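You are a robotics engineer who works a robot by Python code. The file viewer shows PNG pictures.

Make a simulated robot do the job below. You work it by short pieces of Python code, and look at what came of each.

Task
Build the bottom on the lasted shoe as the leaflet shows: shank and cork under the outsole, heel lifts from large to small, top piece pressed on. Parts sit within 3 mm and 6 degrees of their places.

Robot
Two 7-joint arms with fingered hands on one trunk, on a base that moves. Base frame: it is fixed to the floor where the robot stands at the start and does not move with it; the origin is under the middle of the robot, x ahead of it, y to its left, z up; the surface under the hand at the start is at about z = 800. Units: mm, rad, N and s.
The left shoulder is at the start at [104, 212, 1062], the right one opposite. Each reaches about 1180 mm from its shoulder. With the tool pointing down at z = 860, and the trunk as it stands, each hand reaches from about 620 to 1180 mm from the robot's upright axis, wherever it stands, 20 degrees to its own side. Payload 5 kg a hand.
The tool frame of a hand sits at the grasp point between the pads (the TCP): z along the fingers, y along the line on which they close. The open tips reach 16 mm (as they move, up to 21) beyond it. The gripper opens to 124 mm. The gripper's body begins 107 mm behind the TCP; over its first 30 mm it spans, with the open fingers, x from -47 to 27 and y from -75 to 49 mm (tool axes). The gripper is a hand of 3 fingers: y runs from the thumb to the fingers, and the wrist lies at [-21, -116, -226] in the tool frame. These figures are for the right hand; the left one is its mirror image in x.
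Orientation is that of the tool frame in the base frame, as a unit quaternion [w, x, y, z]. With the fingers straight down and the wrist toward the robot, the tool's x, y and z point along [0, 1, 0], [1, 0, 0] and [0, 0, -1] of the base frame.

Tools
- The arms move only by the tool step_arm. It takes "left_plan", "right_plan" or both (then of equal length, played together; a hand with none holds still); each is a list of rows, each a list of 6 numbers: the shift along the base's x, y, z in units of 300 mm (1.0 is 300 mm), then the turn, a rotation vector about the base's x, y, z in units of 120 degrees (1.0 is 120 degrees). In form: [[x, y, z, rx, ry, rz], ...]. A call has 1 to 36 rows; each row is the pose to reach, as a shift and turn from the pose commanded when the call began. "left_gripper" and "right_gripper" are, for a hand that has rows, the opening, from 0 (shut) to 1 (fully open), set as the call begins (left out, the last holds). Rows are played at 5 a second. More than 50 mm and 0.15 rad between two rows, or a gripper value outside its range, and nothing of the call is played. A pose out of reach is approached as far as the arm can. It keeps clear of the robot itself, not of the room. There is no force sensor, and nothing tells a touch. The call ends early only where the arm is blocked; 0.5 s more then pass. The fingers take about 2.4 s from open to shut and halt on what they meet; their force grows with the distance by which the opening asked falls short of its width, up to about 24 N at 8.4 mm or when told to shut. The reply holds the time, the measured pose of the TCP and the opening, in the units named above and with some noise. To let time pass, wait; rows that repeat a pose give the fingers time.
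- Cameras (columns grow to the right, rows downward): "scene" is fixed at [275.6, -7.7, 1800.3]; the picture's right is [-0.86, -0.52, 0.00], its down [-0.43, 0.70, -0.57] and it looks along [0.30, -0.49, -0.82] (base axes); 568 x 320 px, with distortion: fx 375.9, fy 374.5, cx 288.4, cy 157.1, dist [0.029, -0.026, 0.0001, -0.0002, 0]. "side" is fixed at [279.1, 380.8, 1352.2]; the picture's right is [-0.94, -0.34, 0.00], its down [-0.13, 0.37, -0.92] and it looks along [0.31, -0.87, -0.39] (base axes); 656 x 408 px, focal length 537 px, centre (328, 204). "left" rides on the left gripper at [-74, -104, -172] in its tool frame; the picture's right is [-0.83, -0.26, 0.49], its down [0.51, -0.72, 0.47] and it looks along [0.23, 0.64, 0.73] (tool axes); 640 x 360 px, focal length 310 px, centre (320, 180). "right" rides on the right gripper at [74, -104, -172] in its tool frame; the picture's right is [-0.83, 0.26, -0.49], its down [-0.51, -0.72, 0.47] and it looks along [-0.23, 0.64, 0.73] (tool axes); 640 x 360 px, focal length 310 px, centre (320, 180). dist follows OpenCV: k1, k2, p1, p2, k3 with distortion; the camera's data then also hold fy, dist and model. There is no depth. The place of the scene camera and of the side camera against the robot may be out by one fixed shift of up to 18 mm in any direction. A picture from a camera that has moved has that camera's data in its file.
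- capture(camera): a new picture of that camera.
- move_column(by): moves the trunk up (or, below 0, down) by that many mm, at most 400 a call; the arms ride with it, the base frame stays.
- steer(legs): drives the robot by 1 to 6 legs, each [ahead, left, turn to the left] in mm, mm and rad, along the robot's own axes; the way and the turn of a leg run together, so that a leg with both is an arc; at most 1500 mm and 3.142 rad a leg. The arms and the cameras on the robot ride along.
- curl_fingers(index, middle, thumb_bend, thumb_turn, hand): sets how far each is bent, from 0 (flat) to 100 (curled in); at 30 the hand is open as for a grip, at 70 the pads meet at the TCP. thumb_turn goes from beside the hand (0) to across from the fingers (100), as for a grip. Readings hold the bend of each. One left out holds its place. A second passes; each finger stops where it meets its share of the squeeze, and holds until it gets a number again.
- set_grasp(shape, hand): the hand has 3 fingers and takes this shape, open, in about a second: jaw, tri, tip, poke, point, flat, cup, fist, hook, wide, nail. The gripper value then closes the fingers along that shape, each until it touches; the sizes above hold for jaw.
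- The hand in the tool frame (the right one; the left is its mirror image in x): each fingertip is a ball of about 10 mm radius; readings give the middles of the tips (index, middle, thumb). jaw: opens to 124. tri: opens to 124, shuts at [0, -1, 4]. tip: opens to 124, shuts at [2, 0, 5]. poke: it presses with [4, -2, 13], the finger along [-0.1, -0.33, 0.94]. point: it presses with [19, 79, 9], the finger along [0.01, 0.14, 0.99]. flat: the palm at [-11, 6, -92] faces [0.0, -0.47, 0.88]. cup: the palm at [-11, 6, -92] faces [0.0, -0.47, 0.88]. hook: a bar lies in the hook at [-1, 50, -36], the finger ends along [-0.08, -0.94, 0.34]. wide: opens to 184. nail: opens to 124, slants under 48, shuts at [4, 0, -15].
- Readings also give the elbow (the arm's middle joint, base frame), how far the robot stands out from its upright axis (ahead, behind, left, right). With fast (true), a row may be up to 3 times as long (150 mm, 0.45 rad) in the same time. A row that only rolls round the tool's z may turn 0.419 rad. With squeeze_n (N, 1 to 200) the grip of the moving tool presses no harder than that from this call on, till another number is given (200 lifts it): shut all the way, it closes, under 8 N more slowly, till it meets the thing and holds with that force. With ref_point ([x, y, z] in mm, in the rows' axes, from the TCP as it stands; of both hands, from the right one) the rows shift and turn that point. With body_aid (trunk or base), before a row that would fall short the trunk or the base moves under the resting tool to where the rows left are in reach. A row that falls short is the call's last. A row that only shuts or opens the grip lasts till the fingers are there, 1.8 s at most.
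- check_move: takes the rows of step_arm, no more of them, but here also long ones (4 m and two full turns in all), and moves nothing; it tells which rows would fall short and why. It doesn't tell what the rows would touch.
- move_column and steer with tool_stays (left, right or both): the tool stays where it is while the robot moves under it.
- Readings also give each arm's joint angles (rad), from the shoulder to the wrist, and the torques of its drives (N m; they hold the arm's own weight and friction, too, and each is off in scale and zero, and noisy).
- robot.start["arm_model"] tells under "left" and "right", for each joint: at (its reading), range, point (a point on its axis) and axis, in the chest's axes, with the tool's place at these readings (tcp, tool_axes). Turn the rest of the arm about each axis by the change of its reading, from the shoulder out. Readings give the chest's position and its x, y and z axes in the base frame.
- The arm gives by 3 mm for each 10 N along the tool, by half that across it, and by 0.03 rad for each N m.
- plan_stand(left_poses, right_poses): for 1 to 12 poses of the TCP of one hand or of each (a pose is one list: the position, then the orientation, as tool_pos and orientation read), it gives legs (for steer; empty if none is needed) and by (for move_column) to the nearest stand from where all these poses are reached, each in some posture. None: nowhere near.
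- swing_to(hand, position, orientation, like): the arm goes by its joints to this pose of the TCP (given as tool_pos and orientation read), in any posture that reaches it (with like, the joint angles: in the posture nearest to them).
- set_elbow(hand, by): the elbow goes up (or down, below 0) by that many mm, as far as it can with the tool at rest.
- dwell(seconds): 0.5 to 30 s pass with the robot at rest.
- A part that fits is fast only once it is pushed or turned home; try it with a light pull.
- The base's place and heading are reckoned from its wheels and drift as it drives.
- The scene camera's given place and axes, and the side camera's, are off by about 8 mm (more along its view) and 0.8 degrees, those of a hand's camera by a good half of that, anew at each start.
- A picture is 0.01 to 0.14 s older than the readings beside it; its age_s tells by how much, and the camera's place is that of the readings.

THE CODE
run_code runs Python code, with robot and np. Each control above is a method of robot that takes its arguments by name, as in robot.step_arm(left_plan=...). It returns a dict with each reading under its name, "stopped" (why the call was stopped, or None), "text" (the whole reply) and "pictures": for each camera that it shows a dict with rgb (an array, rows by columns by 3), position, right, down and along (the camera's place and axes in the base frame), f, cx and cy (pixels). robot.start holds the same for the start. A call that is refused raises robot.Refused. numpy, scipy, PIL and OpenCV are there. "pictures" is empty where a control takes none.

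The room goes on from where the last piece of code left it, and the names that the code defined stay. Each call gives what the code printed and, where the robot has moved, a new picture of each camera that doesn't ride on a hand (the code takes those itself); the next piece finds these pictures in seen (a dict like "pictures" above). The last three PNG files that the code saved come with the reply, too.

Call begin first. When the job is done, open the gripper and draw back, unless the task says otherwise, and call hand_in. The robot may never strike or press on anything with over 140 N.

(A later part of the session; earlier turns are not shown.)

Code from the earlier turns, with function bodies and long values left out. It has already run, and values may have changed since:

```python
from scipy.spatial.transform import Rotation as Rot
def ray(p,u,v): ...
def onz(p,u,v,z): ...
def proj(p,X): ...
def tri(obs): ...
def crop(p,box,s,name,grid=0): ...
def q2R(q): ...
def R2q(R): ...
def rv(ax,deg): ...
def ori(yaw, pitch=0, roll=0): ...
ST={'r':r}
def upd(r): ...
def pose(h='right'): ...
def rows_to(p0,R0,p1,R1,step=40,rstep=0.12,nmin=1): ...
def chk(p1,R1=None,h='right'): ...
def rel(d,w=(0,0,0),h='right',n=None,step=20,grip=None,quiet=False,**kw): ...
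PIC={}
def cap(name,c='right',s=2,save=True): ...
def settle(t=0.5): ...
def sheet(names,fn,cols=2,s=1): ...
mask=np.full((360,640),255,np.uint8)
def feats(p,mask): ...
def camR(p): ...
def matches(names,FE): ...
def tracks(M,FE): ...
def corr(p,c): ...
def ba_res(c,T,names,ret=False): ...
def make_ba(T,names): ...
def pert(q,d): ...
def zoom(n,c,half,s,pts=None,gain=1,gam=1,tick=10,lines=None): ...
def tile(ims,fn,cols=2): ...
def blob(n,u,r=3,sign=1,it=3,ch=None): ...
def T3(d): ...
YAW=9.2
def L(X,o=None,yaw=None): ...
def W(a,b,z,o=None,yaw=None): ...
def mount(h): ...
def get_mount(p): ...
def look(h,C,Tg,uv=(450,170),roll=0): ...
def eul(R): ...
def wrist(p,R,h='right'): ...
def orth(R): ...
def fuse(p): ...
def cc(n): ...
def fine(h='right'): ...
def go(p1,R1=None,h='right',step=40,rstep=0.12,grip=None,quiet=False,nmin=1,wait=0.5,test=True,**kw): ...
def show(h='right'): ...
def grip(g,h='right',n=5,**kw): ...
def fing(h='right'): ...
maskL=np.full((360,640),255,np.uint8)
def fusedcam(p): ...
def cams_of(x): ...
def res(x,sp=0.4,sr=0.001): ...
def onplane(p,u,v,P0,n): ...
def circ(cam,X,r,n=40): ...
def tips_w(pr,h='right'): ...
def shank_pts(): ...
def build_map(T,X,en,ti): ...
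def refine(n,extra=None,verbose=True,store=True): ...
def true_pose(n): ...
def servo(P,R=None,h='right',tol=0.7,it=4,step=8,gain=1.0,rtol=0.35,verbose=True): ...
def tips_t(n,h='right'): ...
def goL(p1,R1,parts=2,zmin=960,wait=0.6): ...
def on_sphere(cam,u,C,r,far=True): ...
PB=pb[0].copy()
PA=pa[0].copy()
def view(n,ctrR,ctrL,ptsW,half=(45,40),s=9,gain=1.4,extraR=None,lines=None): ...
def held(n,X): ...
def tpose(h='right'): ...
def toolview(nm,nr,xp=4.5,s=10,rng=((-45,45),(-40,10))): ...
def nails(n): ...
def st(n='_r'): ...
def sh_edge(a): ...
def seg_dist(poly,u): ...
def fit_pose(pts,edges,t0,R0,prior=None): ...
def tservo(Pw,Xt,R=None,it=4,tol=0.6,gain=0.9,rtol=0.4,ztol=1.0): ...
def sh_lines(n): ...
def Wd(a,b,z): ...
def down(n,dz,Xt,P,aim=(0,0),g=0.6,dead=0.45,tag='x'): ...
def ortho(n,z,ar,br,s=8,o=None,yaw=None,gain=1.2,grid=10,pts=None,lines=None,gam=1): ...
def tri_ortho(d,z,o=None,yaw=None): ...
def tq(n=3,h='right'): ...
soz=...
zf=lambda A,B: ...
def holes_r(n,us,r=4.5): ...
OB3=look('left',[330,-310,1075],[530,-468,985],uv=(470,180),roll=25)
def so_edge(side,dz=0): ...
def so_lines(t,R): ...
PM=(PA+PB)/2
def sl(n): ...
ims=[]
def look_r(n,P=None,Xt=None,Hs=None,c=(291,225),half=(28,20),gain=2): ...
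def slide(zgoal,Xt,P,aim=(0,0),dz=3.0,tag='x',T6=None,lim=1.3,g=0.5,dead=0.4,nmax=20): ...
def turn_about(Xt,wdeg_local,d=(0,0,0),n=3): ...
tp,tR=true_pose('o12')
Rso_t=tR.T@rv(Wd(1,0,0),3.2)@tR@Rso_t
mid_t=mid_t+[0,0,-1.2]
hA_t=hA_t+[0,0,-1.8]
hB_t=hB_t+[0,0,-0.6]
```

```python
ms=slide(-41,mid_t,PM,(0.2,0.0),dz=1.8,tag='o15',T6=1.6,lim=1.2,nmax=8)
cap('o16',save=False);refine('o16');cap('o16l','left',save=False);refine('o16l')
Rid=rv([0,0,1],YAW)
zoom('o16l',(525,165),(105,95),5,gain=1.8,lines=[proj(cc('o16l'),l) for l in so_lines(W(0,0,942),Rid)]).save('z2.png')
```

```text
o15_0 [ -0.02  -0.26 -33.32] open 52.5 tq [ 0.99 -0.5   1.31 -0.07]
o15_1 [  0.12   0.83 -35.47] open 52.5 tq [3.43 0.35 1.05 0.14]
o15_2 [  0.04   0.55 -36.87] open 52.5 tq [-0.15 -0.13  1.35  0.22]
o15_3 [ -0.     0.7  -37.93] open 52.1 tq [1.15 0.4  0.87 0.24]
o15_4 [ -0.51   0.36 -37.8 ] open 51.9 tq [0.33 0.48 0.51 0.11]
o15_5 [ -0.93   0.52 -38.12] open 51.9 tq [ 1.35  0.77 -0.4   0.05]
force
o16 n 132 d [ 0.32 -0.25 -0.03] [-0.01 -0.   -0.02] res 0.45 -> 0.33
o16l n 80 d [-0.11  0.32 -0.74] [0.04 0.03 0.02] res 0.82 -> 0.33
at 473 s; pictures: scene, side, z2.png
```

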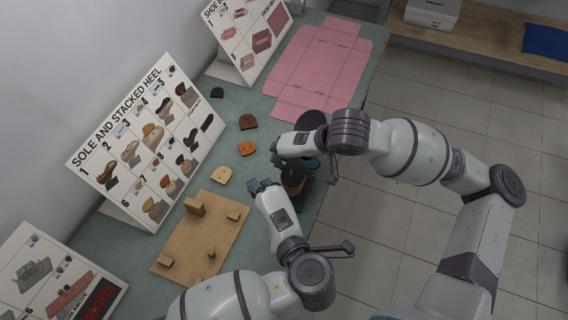

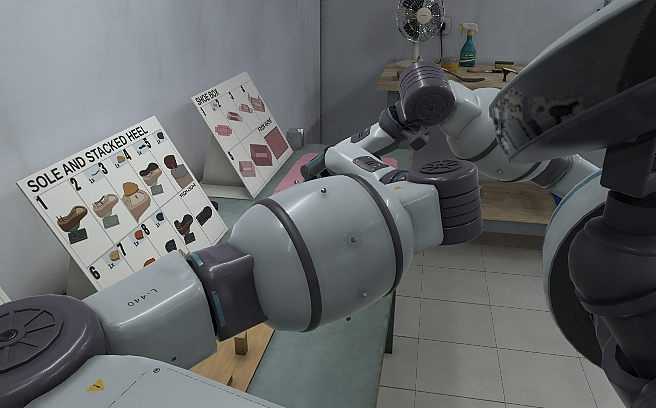

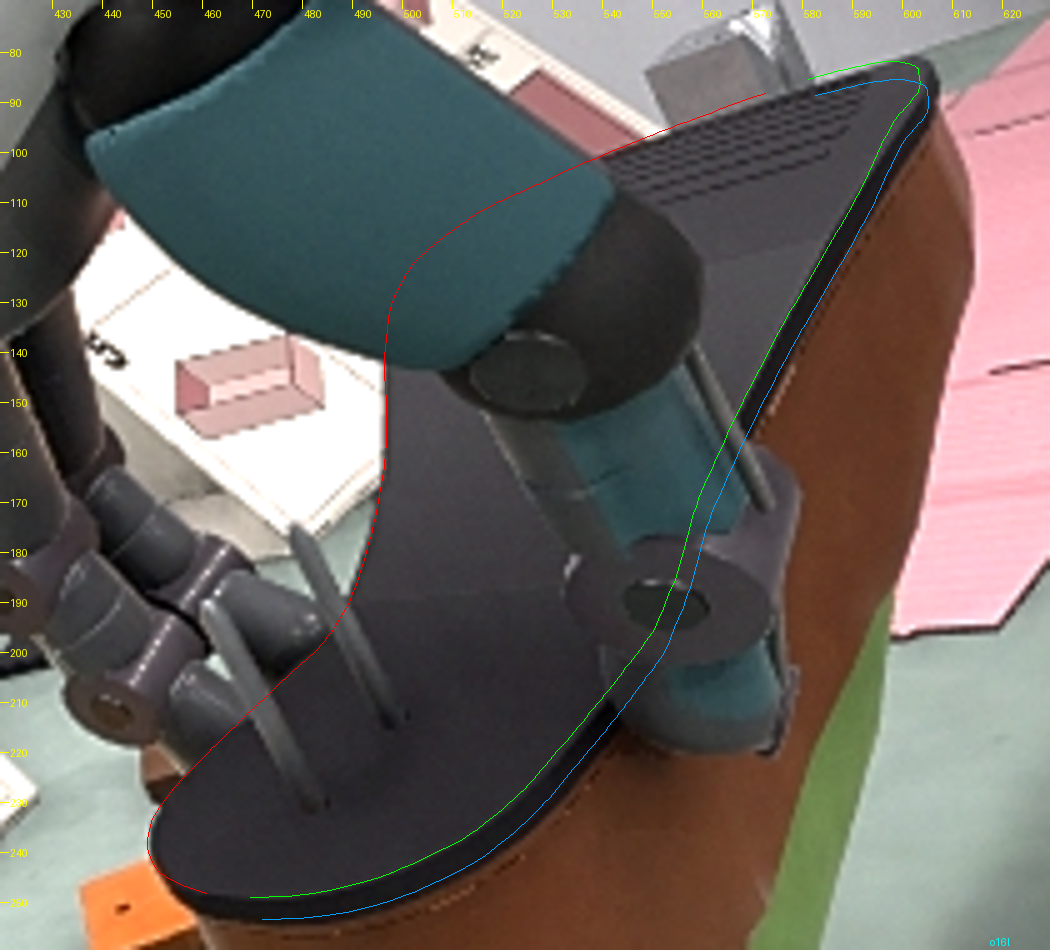

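```python
rel([0,0,2],quiet=True);settle(0.5)
grip(0.62,n=6,squeeze_n=200);fing();settle(0.5)
rel([0,0,70],step=12,quiet=True)
go([560,-600,1070],ori(10,-12,-5),quiet=True);cap('o17',save=False);refine('o17')
go([610,-680,1060],ori(10,-25,-10),quiet=True);cap('o18',save=False);refine('o18');cap('o18l','left',save=False);refine('o18l')
zf2=lambda A,B:942+soz(B);zl=lambda A,B:937.3+soz(B)
ol=[so_edge(1),so_edge(-1)]
tile([ortho('o17',zf2,(-55,55),(-205,55),3,gain=1.4,gam=0.8,lines=ol),ortho('o18',zf2,(-55,55),(-205,55),3,gain=1.4,gam=0.8,lines=ol),ortho('k16',zl,(-55,55),(-205,55),3,lines=ol),ortho('d4',zl,(-55,55),(-205,55),3,lines=ol)],'z1.png',2)
zoom('o18l',(525,165),(105,95),5,gain=1.8).save('z2.png')
```

```text
open 78.2 bend [45.0, 45.0, 45.0, 99.0] tips [[12.4, 48.3, 4.8], [-13.5, 47.9, 5.5], [-0.1, -48.6, 4.2]]
o17 n 163 d [ 0.74 -0.51  1.24] [ 0.01 -0.08 -0.01] res 1.51 -> 0.26
o18 n 42 d [ 0.43 -0.41 -0.29] [-0.05  0.05 -0.02] res 0.69 -> 0.31
o18l n 74 d [-0.03  0.36 -0.45] [0.01 0.07 0.02] res 0.73 -> 0.32
at 482 s; pictures: scene, side, z1.png, z2.png
```

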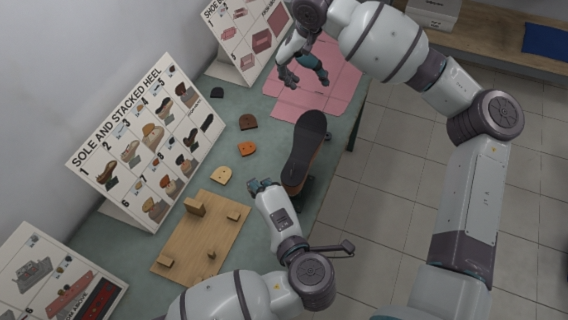

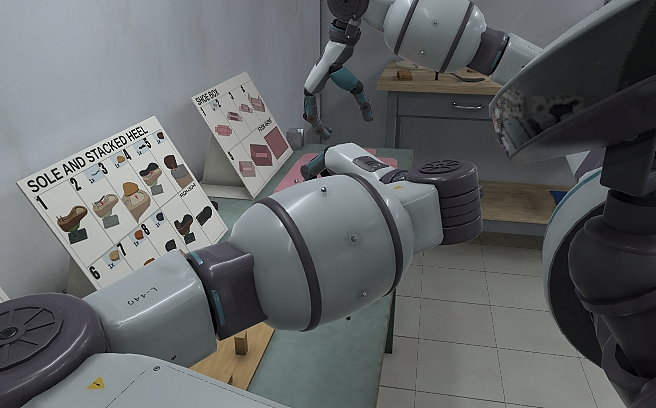

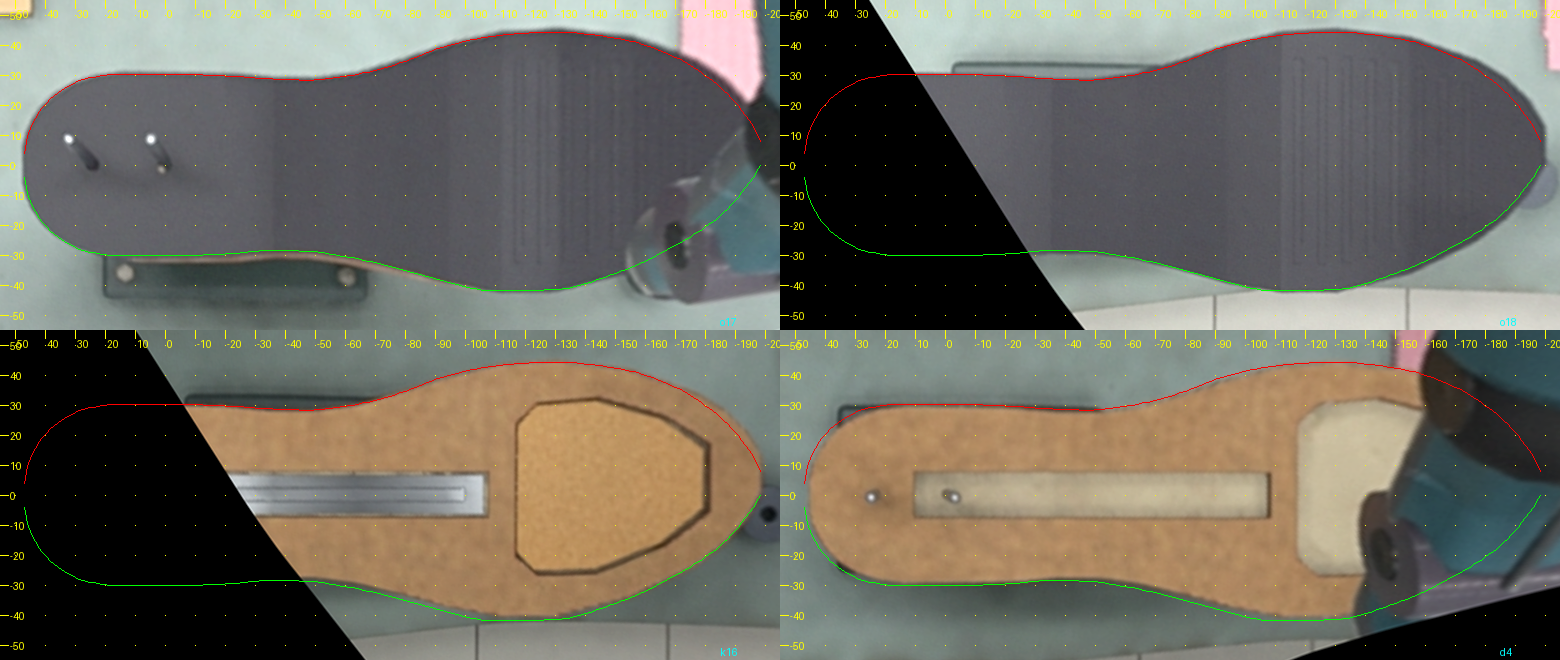

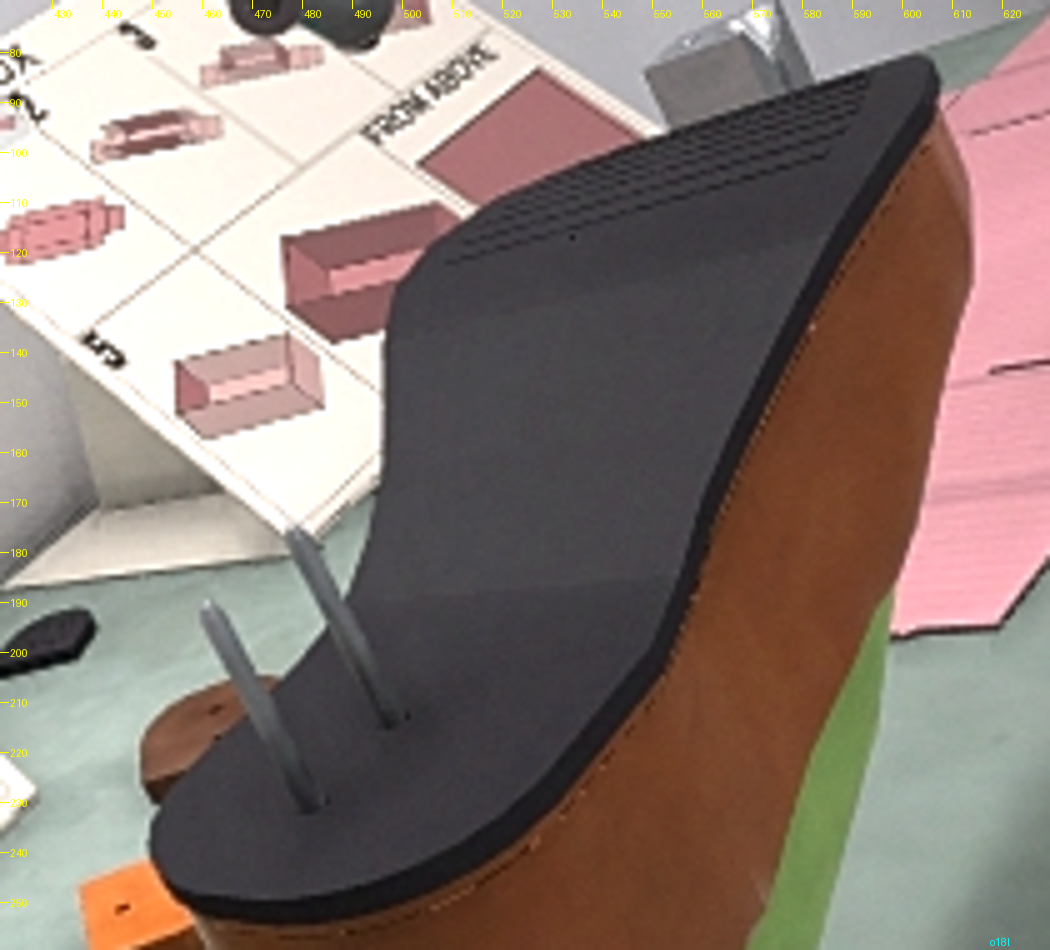

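```python
LF={}
init={'tan':[(172/1.3,222/1.3),(194/1.3,234/1.3)],'orange':[(278/1.3,301/1.3),(284/1.3,323/1.3)],'brown':[(372/1.3,321/1.3),(391/1.3,318/1.3)]}
vs=['c1','c2','c3','c4','d1','d2','d4','f1','l3','l4','l6','l2','a2b','k15','o17']
def free(n,u):
    if not(8<u[0]<632 and 8<u[1]<352):return False
    return (mask if PIC[n]['cam']=='right' else maskL)[int(u[1]),int(u[0])]>0
for k,us in init.items():
    H=[]
    for u in us:
        X=onz(cc('c1'),*blob('c1',u,3,-1),812)
        for it,r_ in enumerate((4,2.5)):
            ob_={}
            for n in (['c1','c2','d1','d2','d4'] if it==0 else vs):
                q=proj(cc(n),X)
                if free(n,q):
                    b_=blob(n,q,r_,-1)
                    if np.linalg.norm(b_-q)<(3.5 if it==0 else 1.3): ob_[n]=b_
            X,e=T3(ob_)
        H.append(X);print(k,X,len(e),e)
    d=H[1]-H[0];LF[k]=dict(B=H[0],A=H[1],c=(H[0]+H[1])/2,yaw=np.degrees(np.arctan2(d[1],d[0]))-90);print('  dist',np.linalg.norm(d),'yaw',LF[k]['yaw'])
tile([ortho(n,LF[k]['c'][2],(-40,40),(-45,45),6,o=LF[k]['c'],yaw=LF[k]['yaw'],gain=1.4) for n in('c1','l3') for k in('brown','tan','orange')],'z1.png',3)
```

```text
tan [ 752.74 -414.07  809.68] 15 [0.06, 0.12, 0.23, 0.19, 0.05, 0.22, 0.13, 0.09, 0.21, 0.26, 0.23, 0.12, 0.06, 0.14, 0.14]
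tan [ 753.7  -438.05  809.61] 15 [0.03, 0.12, 0.1, 0.07, 0.07, 0.15, 0.08, 0.07, 0.27, 0.24, 0.12, 0.07, 0.11, 0.06, 0.16]
  dist 24.00086755296315 yaw -177.70608766814684
orange [ 753.42 -539.74  809.72] 15 [0.05, 0.17, 0.08, 0.24, 0.27, 0.16, 0.22, 0.23, 0.25, 0.12, 0.04, 0.1, 0.07, 0.13, 0.05]
orange [ 739.19 -559.1   809.67] 12 [0.07, 0.11, 0.09, 0.13, 0.13, 0.15, 0.15, 0.25, 0.26, 0.06, 0.27, 0.06]
  dist 24.029916960799035 yaw -216.3068206290606
brown [ 798.6  -632.06  809.71] 9 [0.08, 0.46, 0.14, 0.11, 0.24, 0.27, 0.11, 0.14, 0.24]
brown [ 815.78 -648.5   809.8 ] 8 [0.15, 0.23, 0.37, 0.05, 0.28, 0.32, 0.46, 0.24]
  dist 23.778961687741795 yaw -133.73399469424982
at 482 s; pictures: z1.png
```

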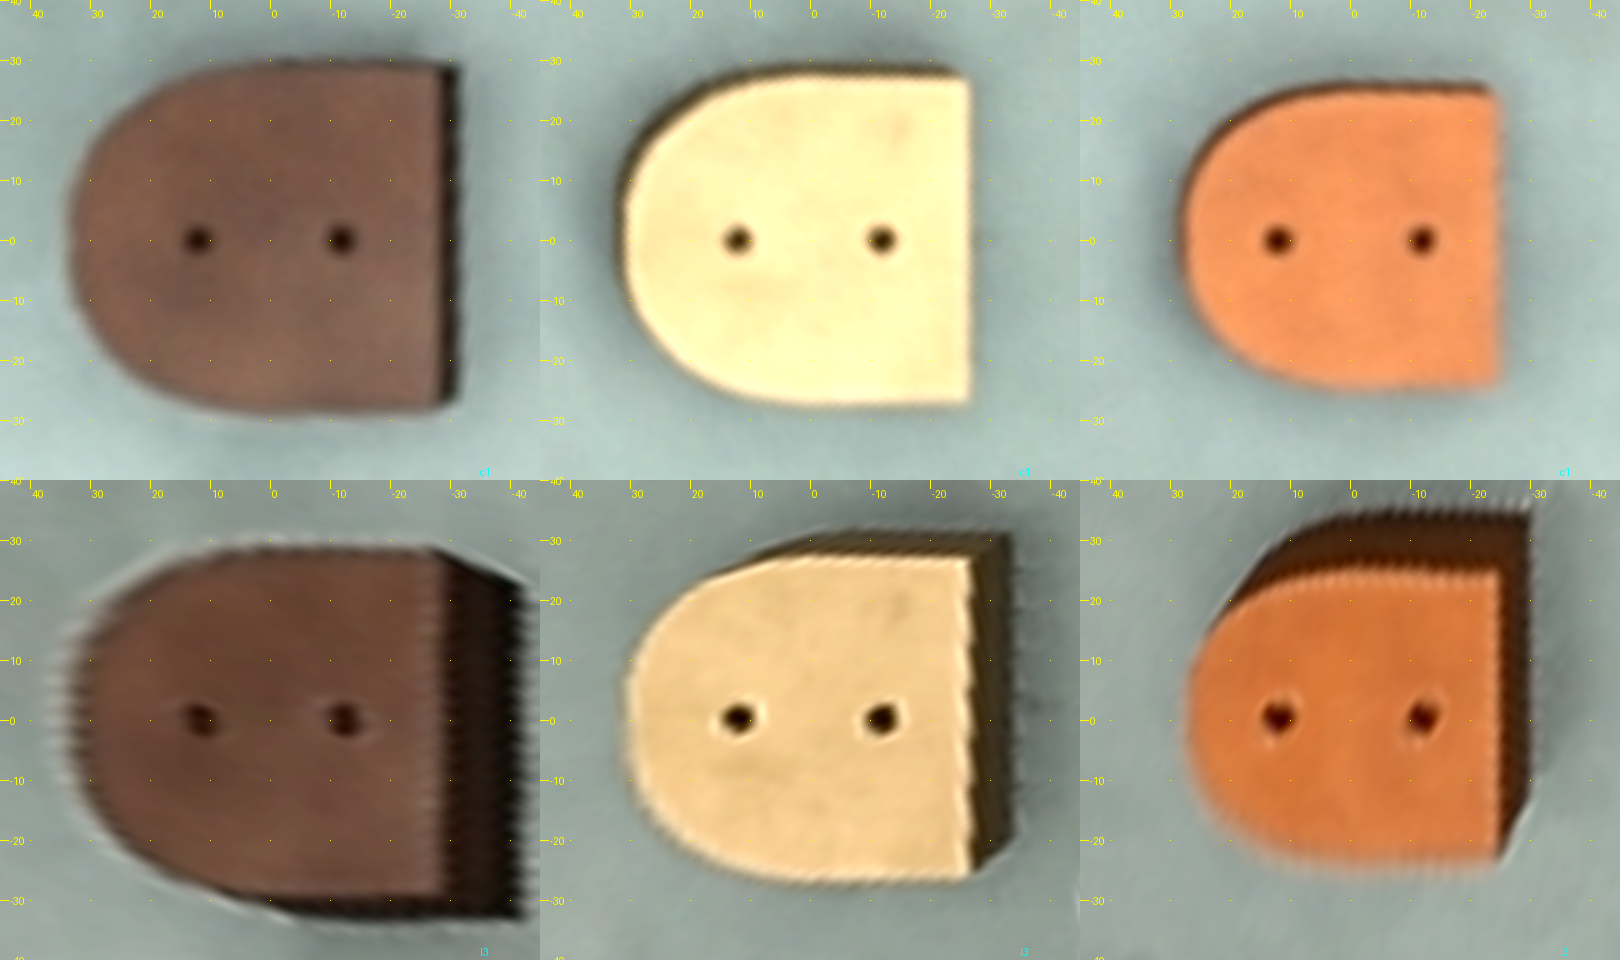

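```python
# thickness from the left picture: bottom corner of the tan lift's front wall
k='tan';c=cc('l3');u=proj(c,W(31,-33.7,809.65,LF[k]['c'],LF[k]['yaw']));ny=np.array([-np.sin(np.radians(LF[k]['yaw'])),np.cos(np.radians(LF[k]['yaw'])),0])
print('bottom',L(onplane(c,*u,W(0,-26.5,0,LF[k]['c'],LF[k]['yaw']),ny),LF[k]['c'],LF[k]['yaw']))
k='brown';u=proj(c,W(22.5,-42.5,809.7,LF[k]['c'],LF[k]['yaw']));ny=np.array([-np.sin(np.radians(LF[k]['yaw'])),np.cos(np.radians(LF[k]['yaw'])),0])
print('bottom',L(onplane(c,*u,W(0,-28.5,0,LF[k]['c'],LF[k]['yaw']),ny),LF[k]['c'],LF[k]['yaw']))
PARK2=look('left',[520,100,1130],[700,-400,830],uv=(470,190),roll=35)
goL(*PARK2,parts=3)
go([700,-560,1060],ori(10,0),quiet=True)
def chk_path(way,h='right'):
    # way: list of (pos,yaw,pitch,roll); rows at most 45 deg apart
    p0,R0=fine(h);rows=[];pe=eul(R0);pe=np.array([pe[0],pe[2],pe[1]]);pp=p0;tags=[]
    for i,w in enumerate(way):
        p1=np.array(w[0],float);e1=np.array(list(w[1:])+[0]*(4-len(w)),float);n=int(max(1,np.ceil(np.abs(e1-pe).max()/40)))
        for k in range(1,n+1):
            R=ori(*(pe+(e1-pe)*k/n));rows.append(list(map(float,np.r_[(pp+(p1-pp)*k/n-p0)/300,Rot.from_matrix(R@R0.T).as_rotvec()/np.radians(120)])));tags.append(i)
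        pe=e1;pp=p1
    t=robot.check_move(**{h+'_plan':rows})['text'].split('\n')[0];return t,tags
for k,y1,y2_ in [('brown',-43.7,99.2),('brown',-133.7,9.2),('tan',-87.7,99.2),('tan',92.3,-80.8),('orange',53.7,-80.8),('orange',143.7,9.2)]:
    c=LF[k]['c']
    print(k,y1,y2_,chk_path([(c+[0,0,200],y1),(c+[0,0,5],y1),(c+[0,0,230],y1),(PM+[0,0,60],y2_),(PM+[0,0,-25],y2_)]))
```

```text
bottom [ 26.71 -26.5  799.98]
bottom [ 28.62 -28.5  799.77]
left t 485.9 pos [ 668.23  -33.07 1054.67] yaw,roll,pitch [-65.44   7.4   34.44] open 11.9 q [ 2.46  0.94 -1.6   2.18  1.42 -0.4   0.24] elb [402.2, 576.7, 1145.9]
brown -43.7 99.2 ('every row is in reach', [0, 0, 1, 2, 3, 3, 3, 3, 4])
brown -133.7 9.2 ('every row is in reach', [0, 0, 0, 0, 1, 2, 3, 3, 3, 3, 4])
tan -87.7 99.2 ('every row is in reach', [0, 0, 0, 1, 2, 3, 3, 3, 3, 3, 4])
tan 92.3 -80.8 ('every row is in reach', [0, 0, 0, 1, 2, 3, 3, 3, 3, 3, 4])
orange 53.7 -80.8 ('every row is in reach', [0, 0, 1, 2, 3, 3, 3, 3, 4])
orange 143.7 9.2 ('every row is in reach', [0, 0, 0, 0, 1, 2, 3, 3, 3, 3, 4])
at 488 s; pictures: scene, side
```

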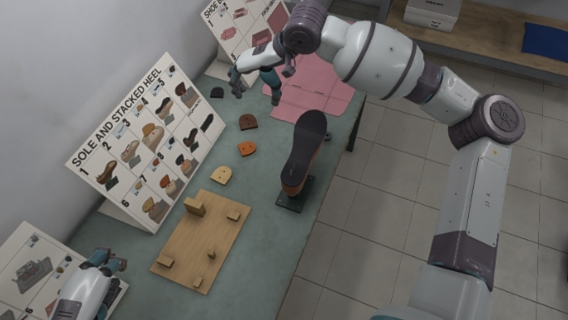

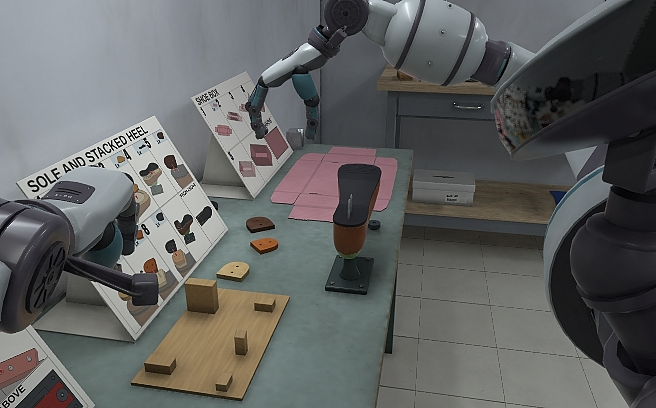

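```python
lf1=[T3({'c1':(371/1.3,258/1.3),'d1':(413/1.3,202/1.3),'l3':(622/1.3,152/1.3)})[0],T3({'c1':(544/1.3,26/1.3),'d1':(553/1.3,13/1.3),'l3':(450/1.3,16/1.3)})[0],
     T3({'d7':(290/1.3,188/1.3),'d6':(287/1.3,176/1.3),'l3':(486/1.3,444/1.3)})[0]]
lf2=[T3({'c2':(443/1.3,260/1.3),'l2':(502/1.3,246/1.3),'l4':(686/1.3,126/1.3)})[0],T3({'c2':(570/1.3,4/1.3),'d2':(560/1.3,-22/1.3),'l1':(440/1.3,95/1.3),'d5':(650/1.3,61/1.3)})[0]]
print(lf1,lf2)
e1=lf1[2]-lf1[0];e2=lf1[1]-lf1[0]
OBS={'leaflet':np.array([lf1[0]+e1*i+e2*j for i in np.linspace(0,1,30) for j in np.linspace(0,1,20)]),
     'leaflet2':np.array([lf2[0]-e1*0.7*i+(lf2[1]-lf2[0])*j for i in np.linspace(0,1,20) for j in np.linspace(0,1,20)]),
     'last':np.array([W(a_,b_,942+float(soz(b_))) for s_ in(1,-1) for a_,b_,_ in so_edge(s_)[::4]]+[PA,PB])}
AM=robot.start['arm_model']
def fk(h='right',q=None):
    r=ST['r'];m=AM[h];q=np.array(r[h+'_joint angles'] if q is None else q);R=np.eye(3);t=np.zeros(3);pts=[]
    for i in range(7):
        p=np.array(m['point'][i]);pts.append(R@p+t);Q=Rot.from_rotvec(np.array(m['axis'][i])*(q[i]-m['at'][i])).as_matrix()
        t=R@(p-Q@p)+t;R=R@Q
    pts.append(R@np.array(m['tcp'])+t);C=np.array(r['chest axes']).T
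    return np.array(pts)@C.T+np.array(r['chest position'])
def segd(P,a,b):
    d=b-a;t=np.clip((P-a)@d/(d@d),0,1);return np.linalg.norm(P-a-t[:,None]*d,axis=1).min()
def clear(h='right',dz=0):
    J=fk(h);p,R=pose(h);sx=1 if h=='right' else -1;el,wr=J[3],J[5];D=np.array([0,0,dz])
    parts={'upper':(J[1],el,70),'fore':(el,el+(wr-el)*0.8+D*0.8,75),'wrist':(wr+D,J[6]+D,60),'hand':(wr+D,p+R@[0,20,-90]+D,45),'cam':(p+R@[sx*74,-104,-172]+D,wr+D,25)}
    return {k:min((round(segd(P,a,b)-r_),o) for o,P in OBS.items()) for k,(a,b,r_) in parts.items()}
print(fk(),clear())
```

```text
[array([ 860.33, -590.85,  807.35]), array([1009.87, -567.34, 1064.89]), array([ 794.92, -176.88,  806.62])] [array([ 894.11, -778.15,  803.33]), array([1050.09, -770.97, 1065.49])]
[[ 102.29 -128.2  1070.99]
 [ 102.29 -211.9  1070.99]
 [ 113.59 -353.9  1088.91]
 [ 173.61 -680.95 1142.72]
 [ 310.5  -679.51 1192.85]
 [ 585.44 -603.07 1286.46]
 [ 618.04 -597.27 1242.63]
 [ 695.97 -561.89 1061.06]] {'upper': (306, 'last'), 'fore': (188, 'last'), 'wrist': (201, 'last'), 'hand': (166, 'last'), 'cam': (235, 'last')}
at 488 s; pictures: none, as the robot has not moved
```

```python
ZB=799.8
def goyaw(p1,yaw1,pitch=0.8,roll=0,step=30,rstep=0.1,maxd=70,quiet=True,**kw):
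    p0,R0=fine();e=eul(R0);y0=e[0];n=int(max(1,np.ceil(abs(yaw1-y0)/maxd)))
    for k in range(1,n+1):
        go(p0+(np.array(p1)-p0)*k/n,ori(y0+(yaw1-y0)*k/n,e[2]+(pitch-e[2])*k/n,e[1]+(roll-e[1])*k/n),step=step,rstep=rstep,quiet=quiet or k<n,wait=0.5 if k==n else 0,**kw)
def lift_extra(n,k,r=4.5):
    out=[]
    for X in (LF[k]['A'],LF[k]['B']):
        q=proj(cc(n),X);b_=blob(n,q,r,-1)
        if np.linalg.norm(b_-q)<4.5: out.append((X,b_))
    return out
def st(n='_r',k=None):
    cap(n,save=False);refine(n,verbose=False)
    if k: refine(n,extra=lift_extra(n,k),verbose=False)
    return true_pose(n)
k='brown';F=LF[k];hy=F['yaw']+90
Pg=W(0,1.3,ZB+17.2,F['c'],F['yaw'])
grip(0.64,n=6,squeeze_n=200)
goyaw(Pg+[0,0,200],hy);print(clear(dz=-200))
go(Pg+[0,0,100],ori(hy,0.8),quiet=True);print(clear(),clear(dz=-100))
go(Pg+[0,0,40],ori(hy,0.8),step=20,quiet=True);rel([0,0,-18],step=5,quiet=True);settle(0.5);print(clear(dz=-22));show()
t,R=st('b1',k);print(L(t,F['c'],F['yaw']),[L(X,F['c'],F['yaw']) for X in tips_t('b1')])
zoom('b1',(310,235),(90,75),5,pts=[proj(cc('b1'),[F['A'],F['B']])],gain=1.4).save('z1.png')
```

```text
{'upper': (266, 'last'), 'fore': (25, 'last'), 'wrist': (73, 'last'), 'hand': (61, 'leaflet'), 'cam': (108, 'last')}
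{'upper': (246, 'last'), 'fore': (94, 'last'), 'wrist': (117, 'last'), 'hand': (108, 'leaflet'), 'cam': (169, 'last')} {'upper': (246, 'last'), 'fore': (16, 'last'), 'wrist': (67, 'last'), 'hand': (62, 'leaflet'), 'cam': (102, 'last')}
{'upper': (227, 'last'), 'fore': (14, 'last'), 'wrist': (67, 'last'), 'hand': (66, 'leaflet'), 'cam': (103, 'last')}
right t 497.3 pos [ 807.8  -644.42  838.92] yaw,roll,pitch [-43.8    0.25   0.73] open 81.4 q [-0.28  1.96  0.69  1.56  1.16 -1.02  1.27] elb [281.3, -645.2, 1167.7]
[  2.41   3.61 839.3 ] [array([ -9.49,  52.68, 835.  ]), array([ 16.01,  52.88, 834.1 ]), array([  2.07, -46.43, 834.34])]
at 497 s; pictures: scene, side, z1.png
```

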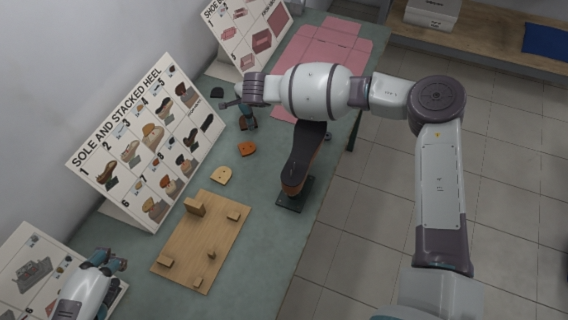

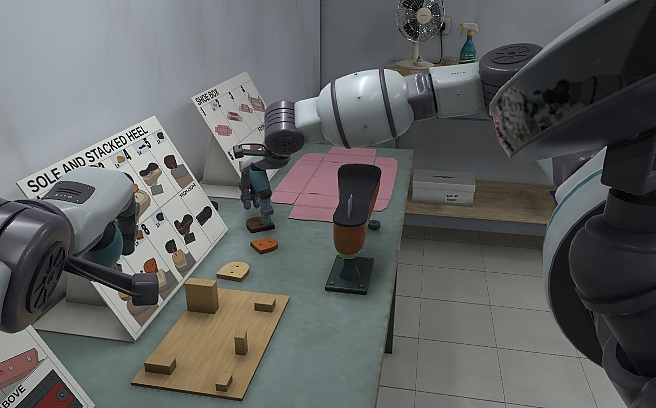

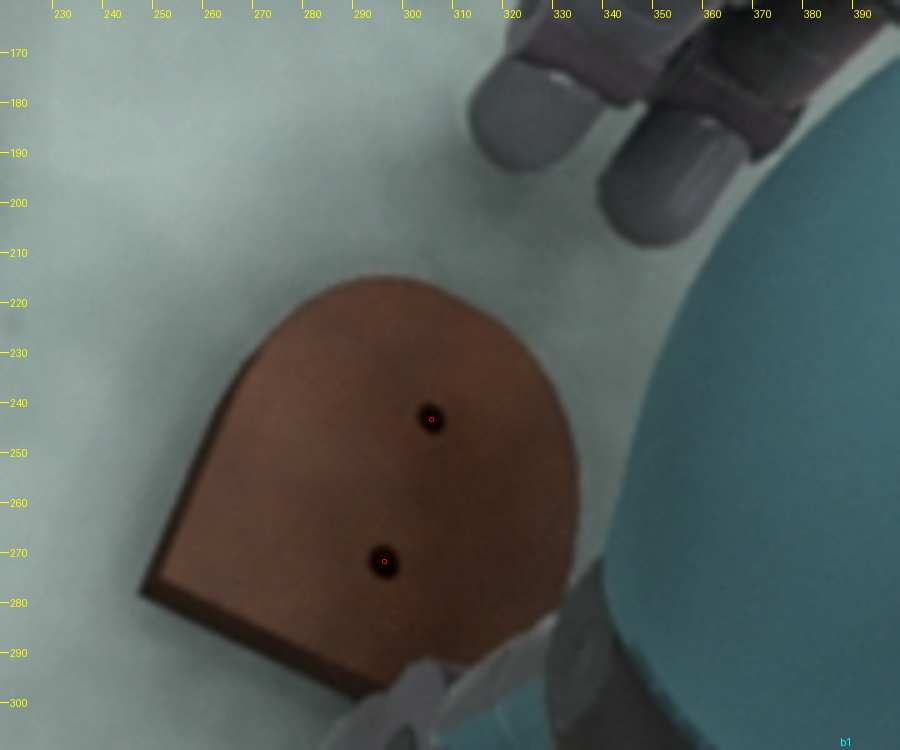

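```python
upd(robot.set_elbow(hand='right',by=110));settle(0.5);show();print(clear(dz=-22))
def to_bench(Pg,k=None,R=None,ztouch=None,verbose=True):
    # go to 4 mm over the grip, centre, then feel down
    t,Rr=st(k=k);rel(Pg+[0,0,8]-t,step=4,quiet=True);settle(0.5)
    t,Rr=st(k=k);d=Pg+[0,0,3]-t;rel([0.7*d[0],0.7*d[1],d[2]],step=2,quiet=True);settle(0.5)
    T0=tq(2)
    for i in range(7):
        t,Rr=st(k=k);d=Pg-t;c=0.6*np.where(np.abs(d[:2])>0.8,d[:2],0)
        rel([c[0],c[1],-1.2],quiet=True);settle(0.5);Tq=tq(2);t,Rr=st(k=k)
        if verbose: print(i,t-Pg,(Tq-T0)[[3,4,5]])
        if np.hypot(*(Tq-T0)[[4,5]])>0.55: break
    return t,Rr
t,R=to_bench(Pg,k);print(clear())
```

```text
right t 499.5 pos [ 807.43 -645.04  839.  ] yaw,roll,pitch [-43.74  -0.15   0.69] open 81.4 q [-0.05  2.23  0.16  1.55  1.38 -0.72  1.39] elb [320.0, -588.3, 1278.2]
{'upper': (280, 'last'), 'fore': (36, 'last'), 'wrist': (66, 'last'), 'hand': (65, 'leaflet'), 'cam': (101, 'last')}
0 [0.39 0.66 0.06] [-1.5   0.06 -0.08]
1 [-0.21  1.71 -0.68] [ 0.58  0.06 -0.16]
2 [-0.21 -0.13 -2.13] [ 0.24  0.2  -0.14]
3 [ 0.38 -0.36 -2.42] [ 1.    0.17 -0.29]
4 [ 0.47  0.72 -1.33] [ 0.22  0.39 -0.19]
5 [ 0.66  0.9  -1.36] [2.02 0.71 0.07]
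{'upper': (268, 'last'), 'fore': (37, 'last'), 'wrist': (70, 'last'), 'hand': (62, 'leaflet'), 'cam': (105, 'last')}
at 514 s; pictures: scene, side
```

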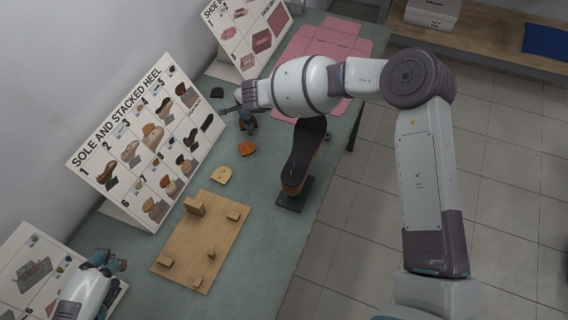

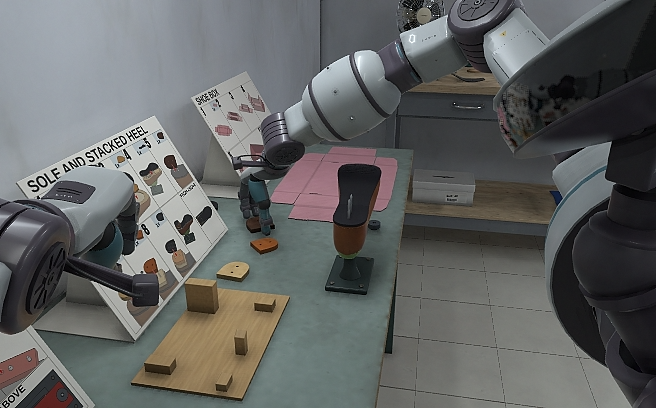

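```python
rel([0,0,2.6],quiet=True);settle(0.5);t,R=st(k=k);print(t-Pg)
grip(0.0,n=10,squeeze_n=8);settle(0.5);fing()
t,R=st('b2',k);print(t-Pg)
rel([0,0,25],step=6,quiet=True);settle(0.5);fing();cap('b3',save=False)
tile([zoom('b2',(310,235),(70,60),6,pts=[proj(cc('b2'),[F['A'],F['B']])],gain=1.4),zoom('b3',(310,235),(70,60),6,gain=1.4)],'z1.png')
```

```text
[-0.26 -0.03 -2.01]
open 53.8 bend [56.0, 55.0, 51.0, 100.0] tips [[11.7, 32.0, 5.4], [-11.9, 33.2, 4.9], [0.8, -43.9, 3.4]]
[-1.98  0.42  0.02]
open 53.9 bend [56.0, 55.0, 51.0, 100.0] tips [[11.7, 32.0, 5.4], [-11.9, 33.2, 4.9], [0.8, -43.9, 3.4]]
at 521 s; pictures: scene, side, z1.png
```

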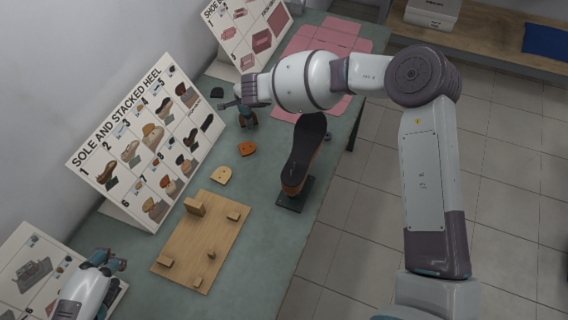

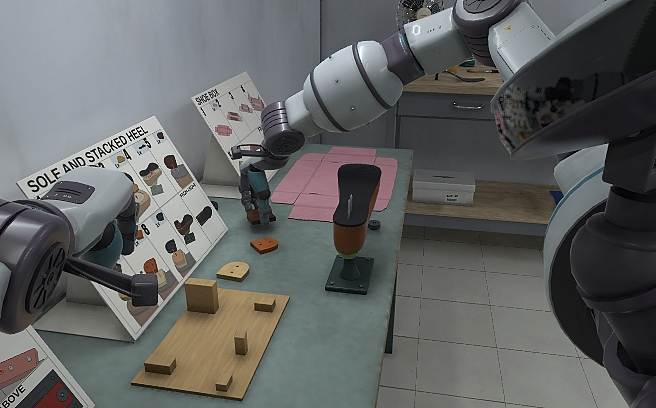

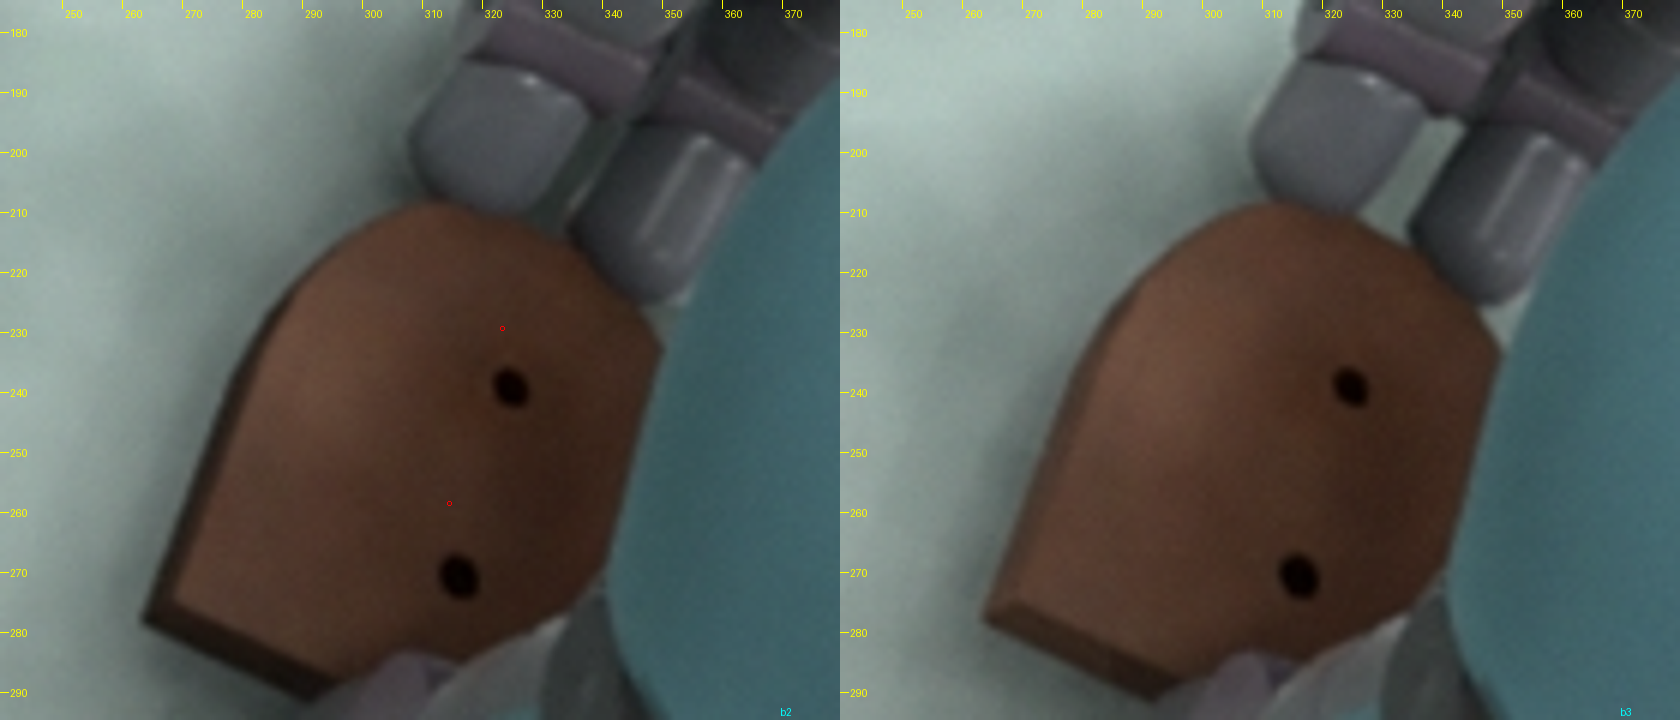

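```python
for u in [(378,362),(440,354),(445,297),(385,430)]: print(onz(cc('c2'),u[0]/1.3,u[1]/1.3,801))
Pd=np.array([795,-640,ZB+16.0])
goyaw(Pd+[0,0,110],-43.7,step=20)
goyaw(Pd+[0,0,110],72,maxd=40,rstep=0.09);show();print(clear(),clear(dz=-110));fing()
cap('b4');
```

```text
[ 761.   -704.43  801.  ]
[ 775.68 -780.52  801.  ]
[ 844.25 -786.6   801.  ]
[ 695.22 -717.26  801.  ]
right t 529.5 pos [ 794.3  -639.66  927.01] yaw,roll,pitch [71.95  0.03  0.52] open 53.8 q [-0.51  2.12  0.94  0.82  2.57 -1.51 -1.57] elb [363.6, -602.7, 1159.5]
{'upper': (161, 'last'), 'fore': (103, 'last'), 'wrist': (189, 'last'), 'hand': (118, 'leaflet'), 'cam': (147, 'last')} {'upper': (161, 'last'), 'fore': (46, 'last'), 'wrist': (136, 'leaflet2'), 'hand': (63, 'leaflet'), 'cam': (98, 'last')}
open 53.8 bend [56.0, 55.0, 51.0, 100.0] tips [[11.7, 32.0, 5.4], [-11.9, 33.2, 4.9], [0.8, -43.9, 3.4]]
at 530 s; pictures: scene, side, b4.png
```

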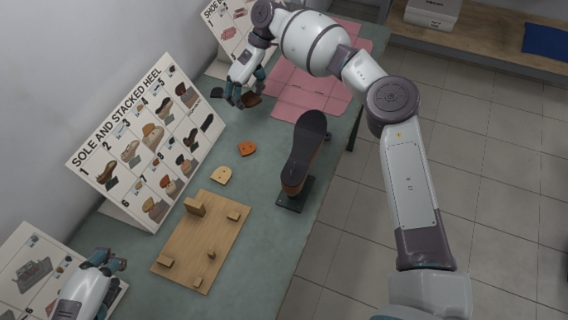

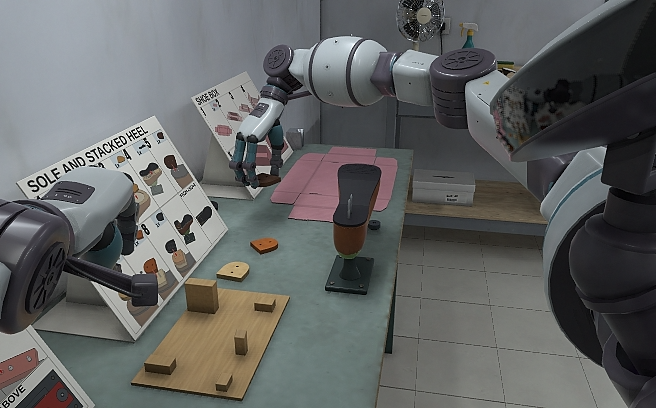

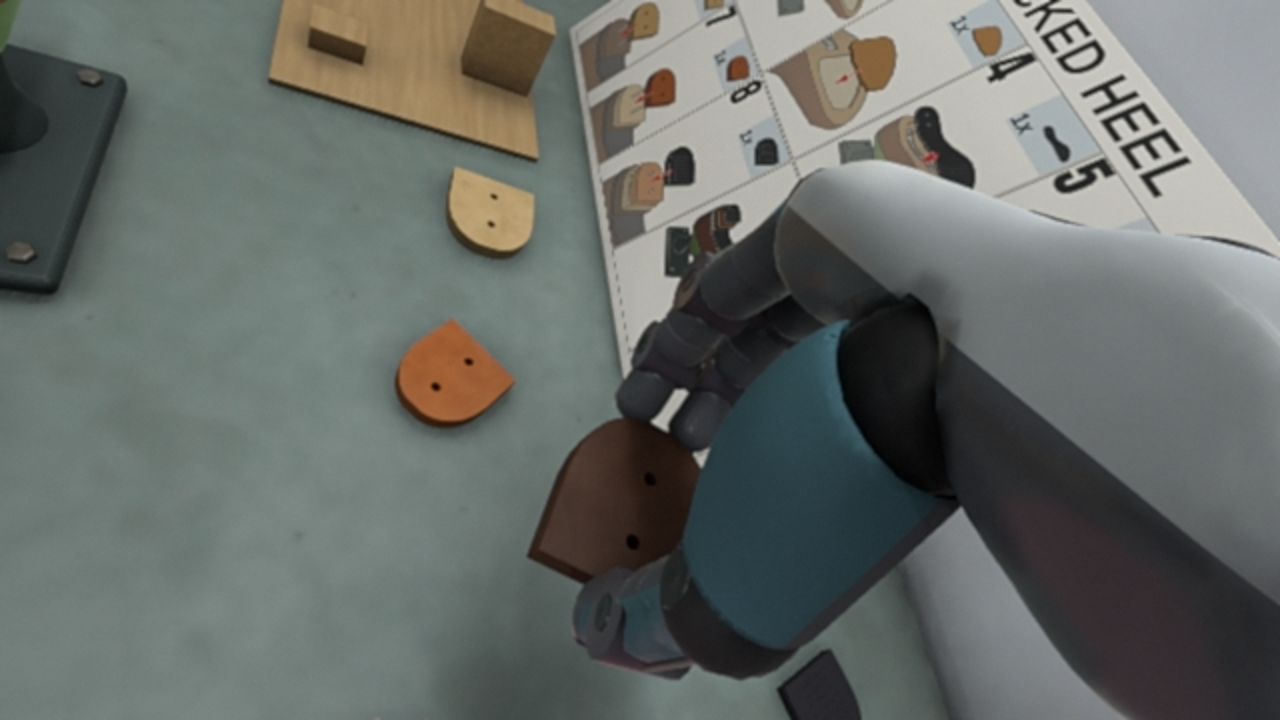

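```python
def put_down(Pd,k,g=0.6):
    p0,R0=fine()
    go(Pd+[0,0,22],R0,step=20,quiet=True);print(clear(dz=-22))
    rel([0,0,-12],step=4,quiet=True);settle(0.5)
    t,R=st();rel([0,0,Pd[2]+2.5-t[2]],step=2.5,quiet=True);settle(0.5)
    t,R=st();print(t);rel([0,0,Pd[2]+0.3-t[2]],quiet=True);settle(0.5);t,R=st();print(t)
    grip(g,n=6,squeeze_n=200);settle(0.5);fing()
    rel([0,0,60],step=12,quiet=True);settle(0.5)
def find_lift(n,k,guess_c,guess_yaw,r=6):
    H=[]
    for b_ in (12,-12):
        q=proj(cc(n),W(0,b_,809.7,guess_c,guess_yaw));u=blob(n,q,r,-1);u=blob(n,u,3.5,-1);H.append(onz(cc(n),*u,809.7))
    d=H[0]-H[1];LF[k]=dict(A=H[0],B=H[1],c=(H[0]+H[1])/2,yaw=np.degrees(np.arctan2(d[1],d[0]))-90);print(k,LF[k]['c'],'yaw',LF[k]['yaw'],'dist',np.linalg.norm(d))
Pd=np.array([798,-632,ZB+16.0])
put_down(Pd,'brown')
st('b5')
find_lift('b5','brown',Pd+ori(72)@[0,-7,0],72-90,r=8)
zoom('b5',proj(cc('b5'),LF['brown']['c']),(70,60),6,pts=[proj(cc('b5'),[LF['brown']['A'],LF['brown']['B']])],gain=1.4).save('z1.png')
```

```text
{'upper': (131, 'last'), 'fore': (31, 'last'), 'wrist': (133, 'leaflet2'), 'hand': (55, 'leaflet'), 'cam': (98, 'last')}
[ 800.37 -632.13  818.92]
[ 800.05 -632.36  816.96]
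open 75.6 bend [46.0, 46.0, 46.0, 99.0] tips [[12.6, 47.6, 5.1], [-11.4, 47.5, 5.6], [0.2, -49.0, 3.1]]
brown [ 799.04 -639.42  809.7 ] yaw -18.20741412166697 dist 24.083032928176287
at 541 s; pictures: scene, side, z1.png
```

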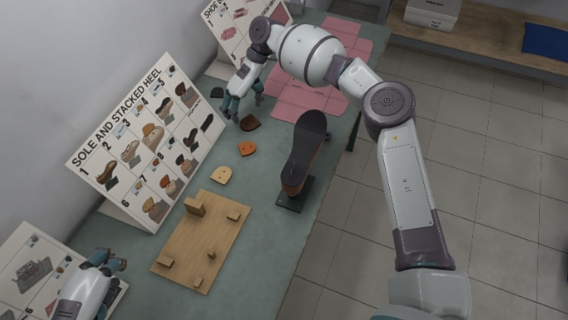

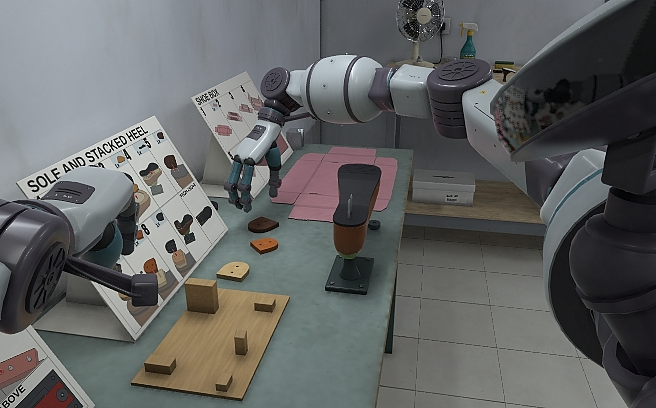

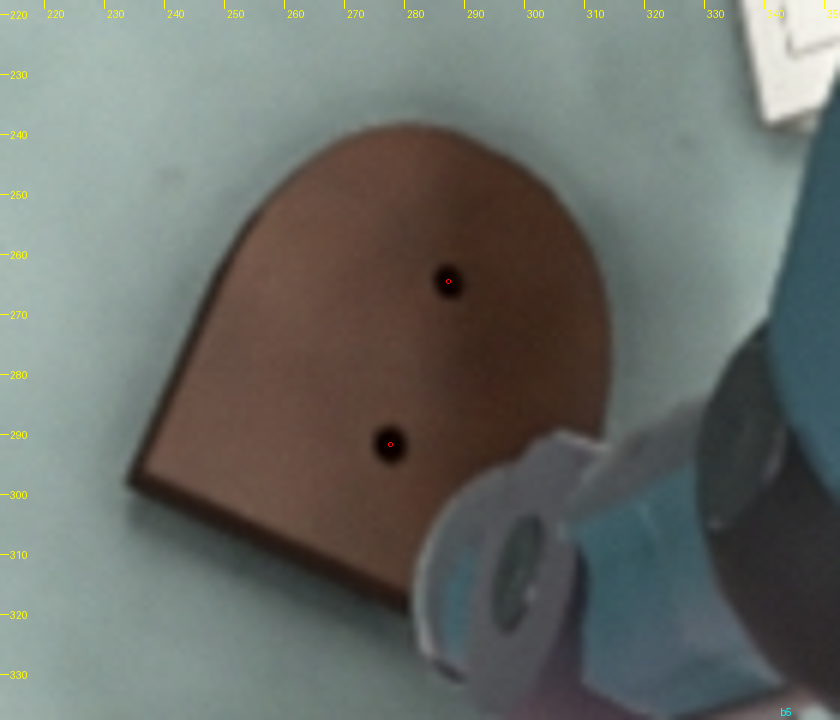

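```python
print(LF)
show()
```

```text
{'tan': {'B': array([ 752.74, -414.07,  809.68]), 'A': array([ 753.7 , -438.05,  809.61]), 'c': array([ 753.22, -426.06,  809.64]), 'yaw': np.float64(-177.70608766814684)}, 'orange': {'B': array([ 753.42, -539.74,  809.72]), 'A': array([ 739.19, -559.1 ,  809.67]), 'c': array([ 746.3 , -549.42,  809.69]), 'yaw': np.float64(-216.3068206290606)}, 'brown': {'A': array([ 802.8 , -627.98,  809.7 ]), 'B': array([ 795.28, -650.86,  809.7 ]), 'c': array([ 799.04, -639.42,  809.7 ]), 'yaw': np.float64(-18.20741412166697)}}
right t 541.0 pos [ 799.28 -631.94  877.53] yaw,roll,pitch [71.78  0.04  0.42] open 75.6 q [-0.58  2.11  0.96  0.85  2.57 -1.44 -1.59] elb [366.1, -608.0, 1143.0]
at 541 s; pictures: none, as the robot has not moved
```

```python
print(OBS.keys(), PARK2, OB3, ZB)
cap('c0');cap('c0s','scene');cap('c0d','side')
```

```text
dict_keys(['leaflet', 'leaflet2', 'last']) (array([ 672.1 ,  -31.65, 1058.71]), array([[ 0.9 ,  0.27,  0.33],
       [ 0.41, -0.78, -0.47],
       [ 0.13,  0.56, -0.82]])) (array([ 532.55, -338.04, 1013.87]), array([[ 0.47,  0.67,  0.57],
       [ 0.88, -0.32, -0.34],
       [-0.05,  0.67, -0.74]])) 799.8
at 541 s; pictures: c0.png, c0s.png, c0d.png
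```

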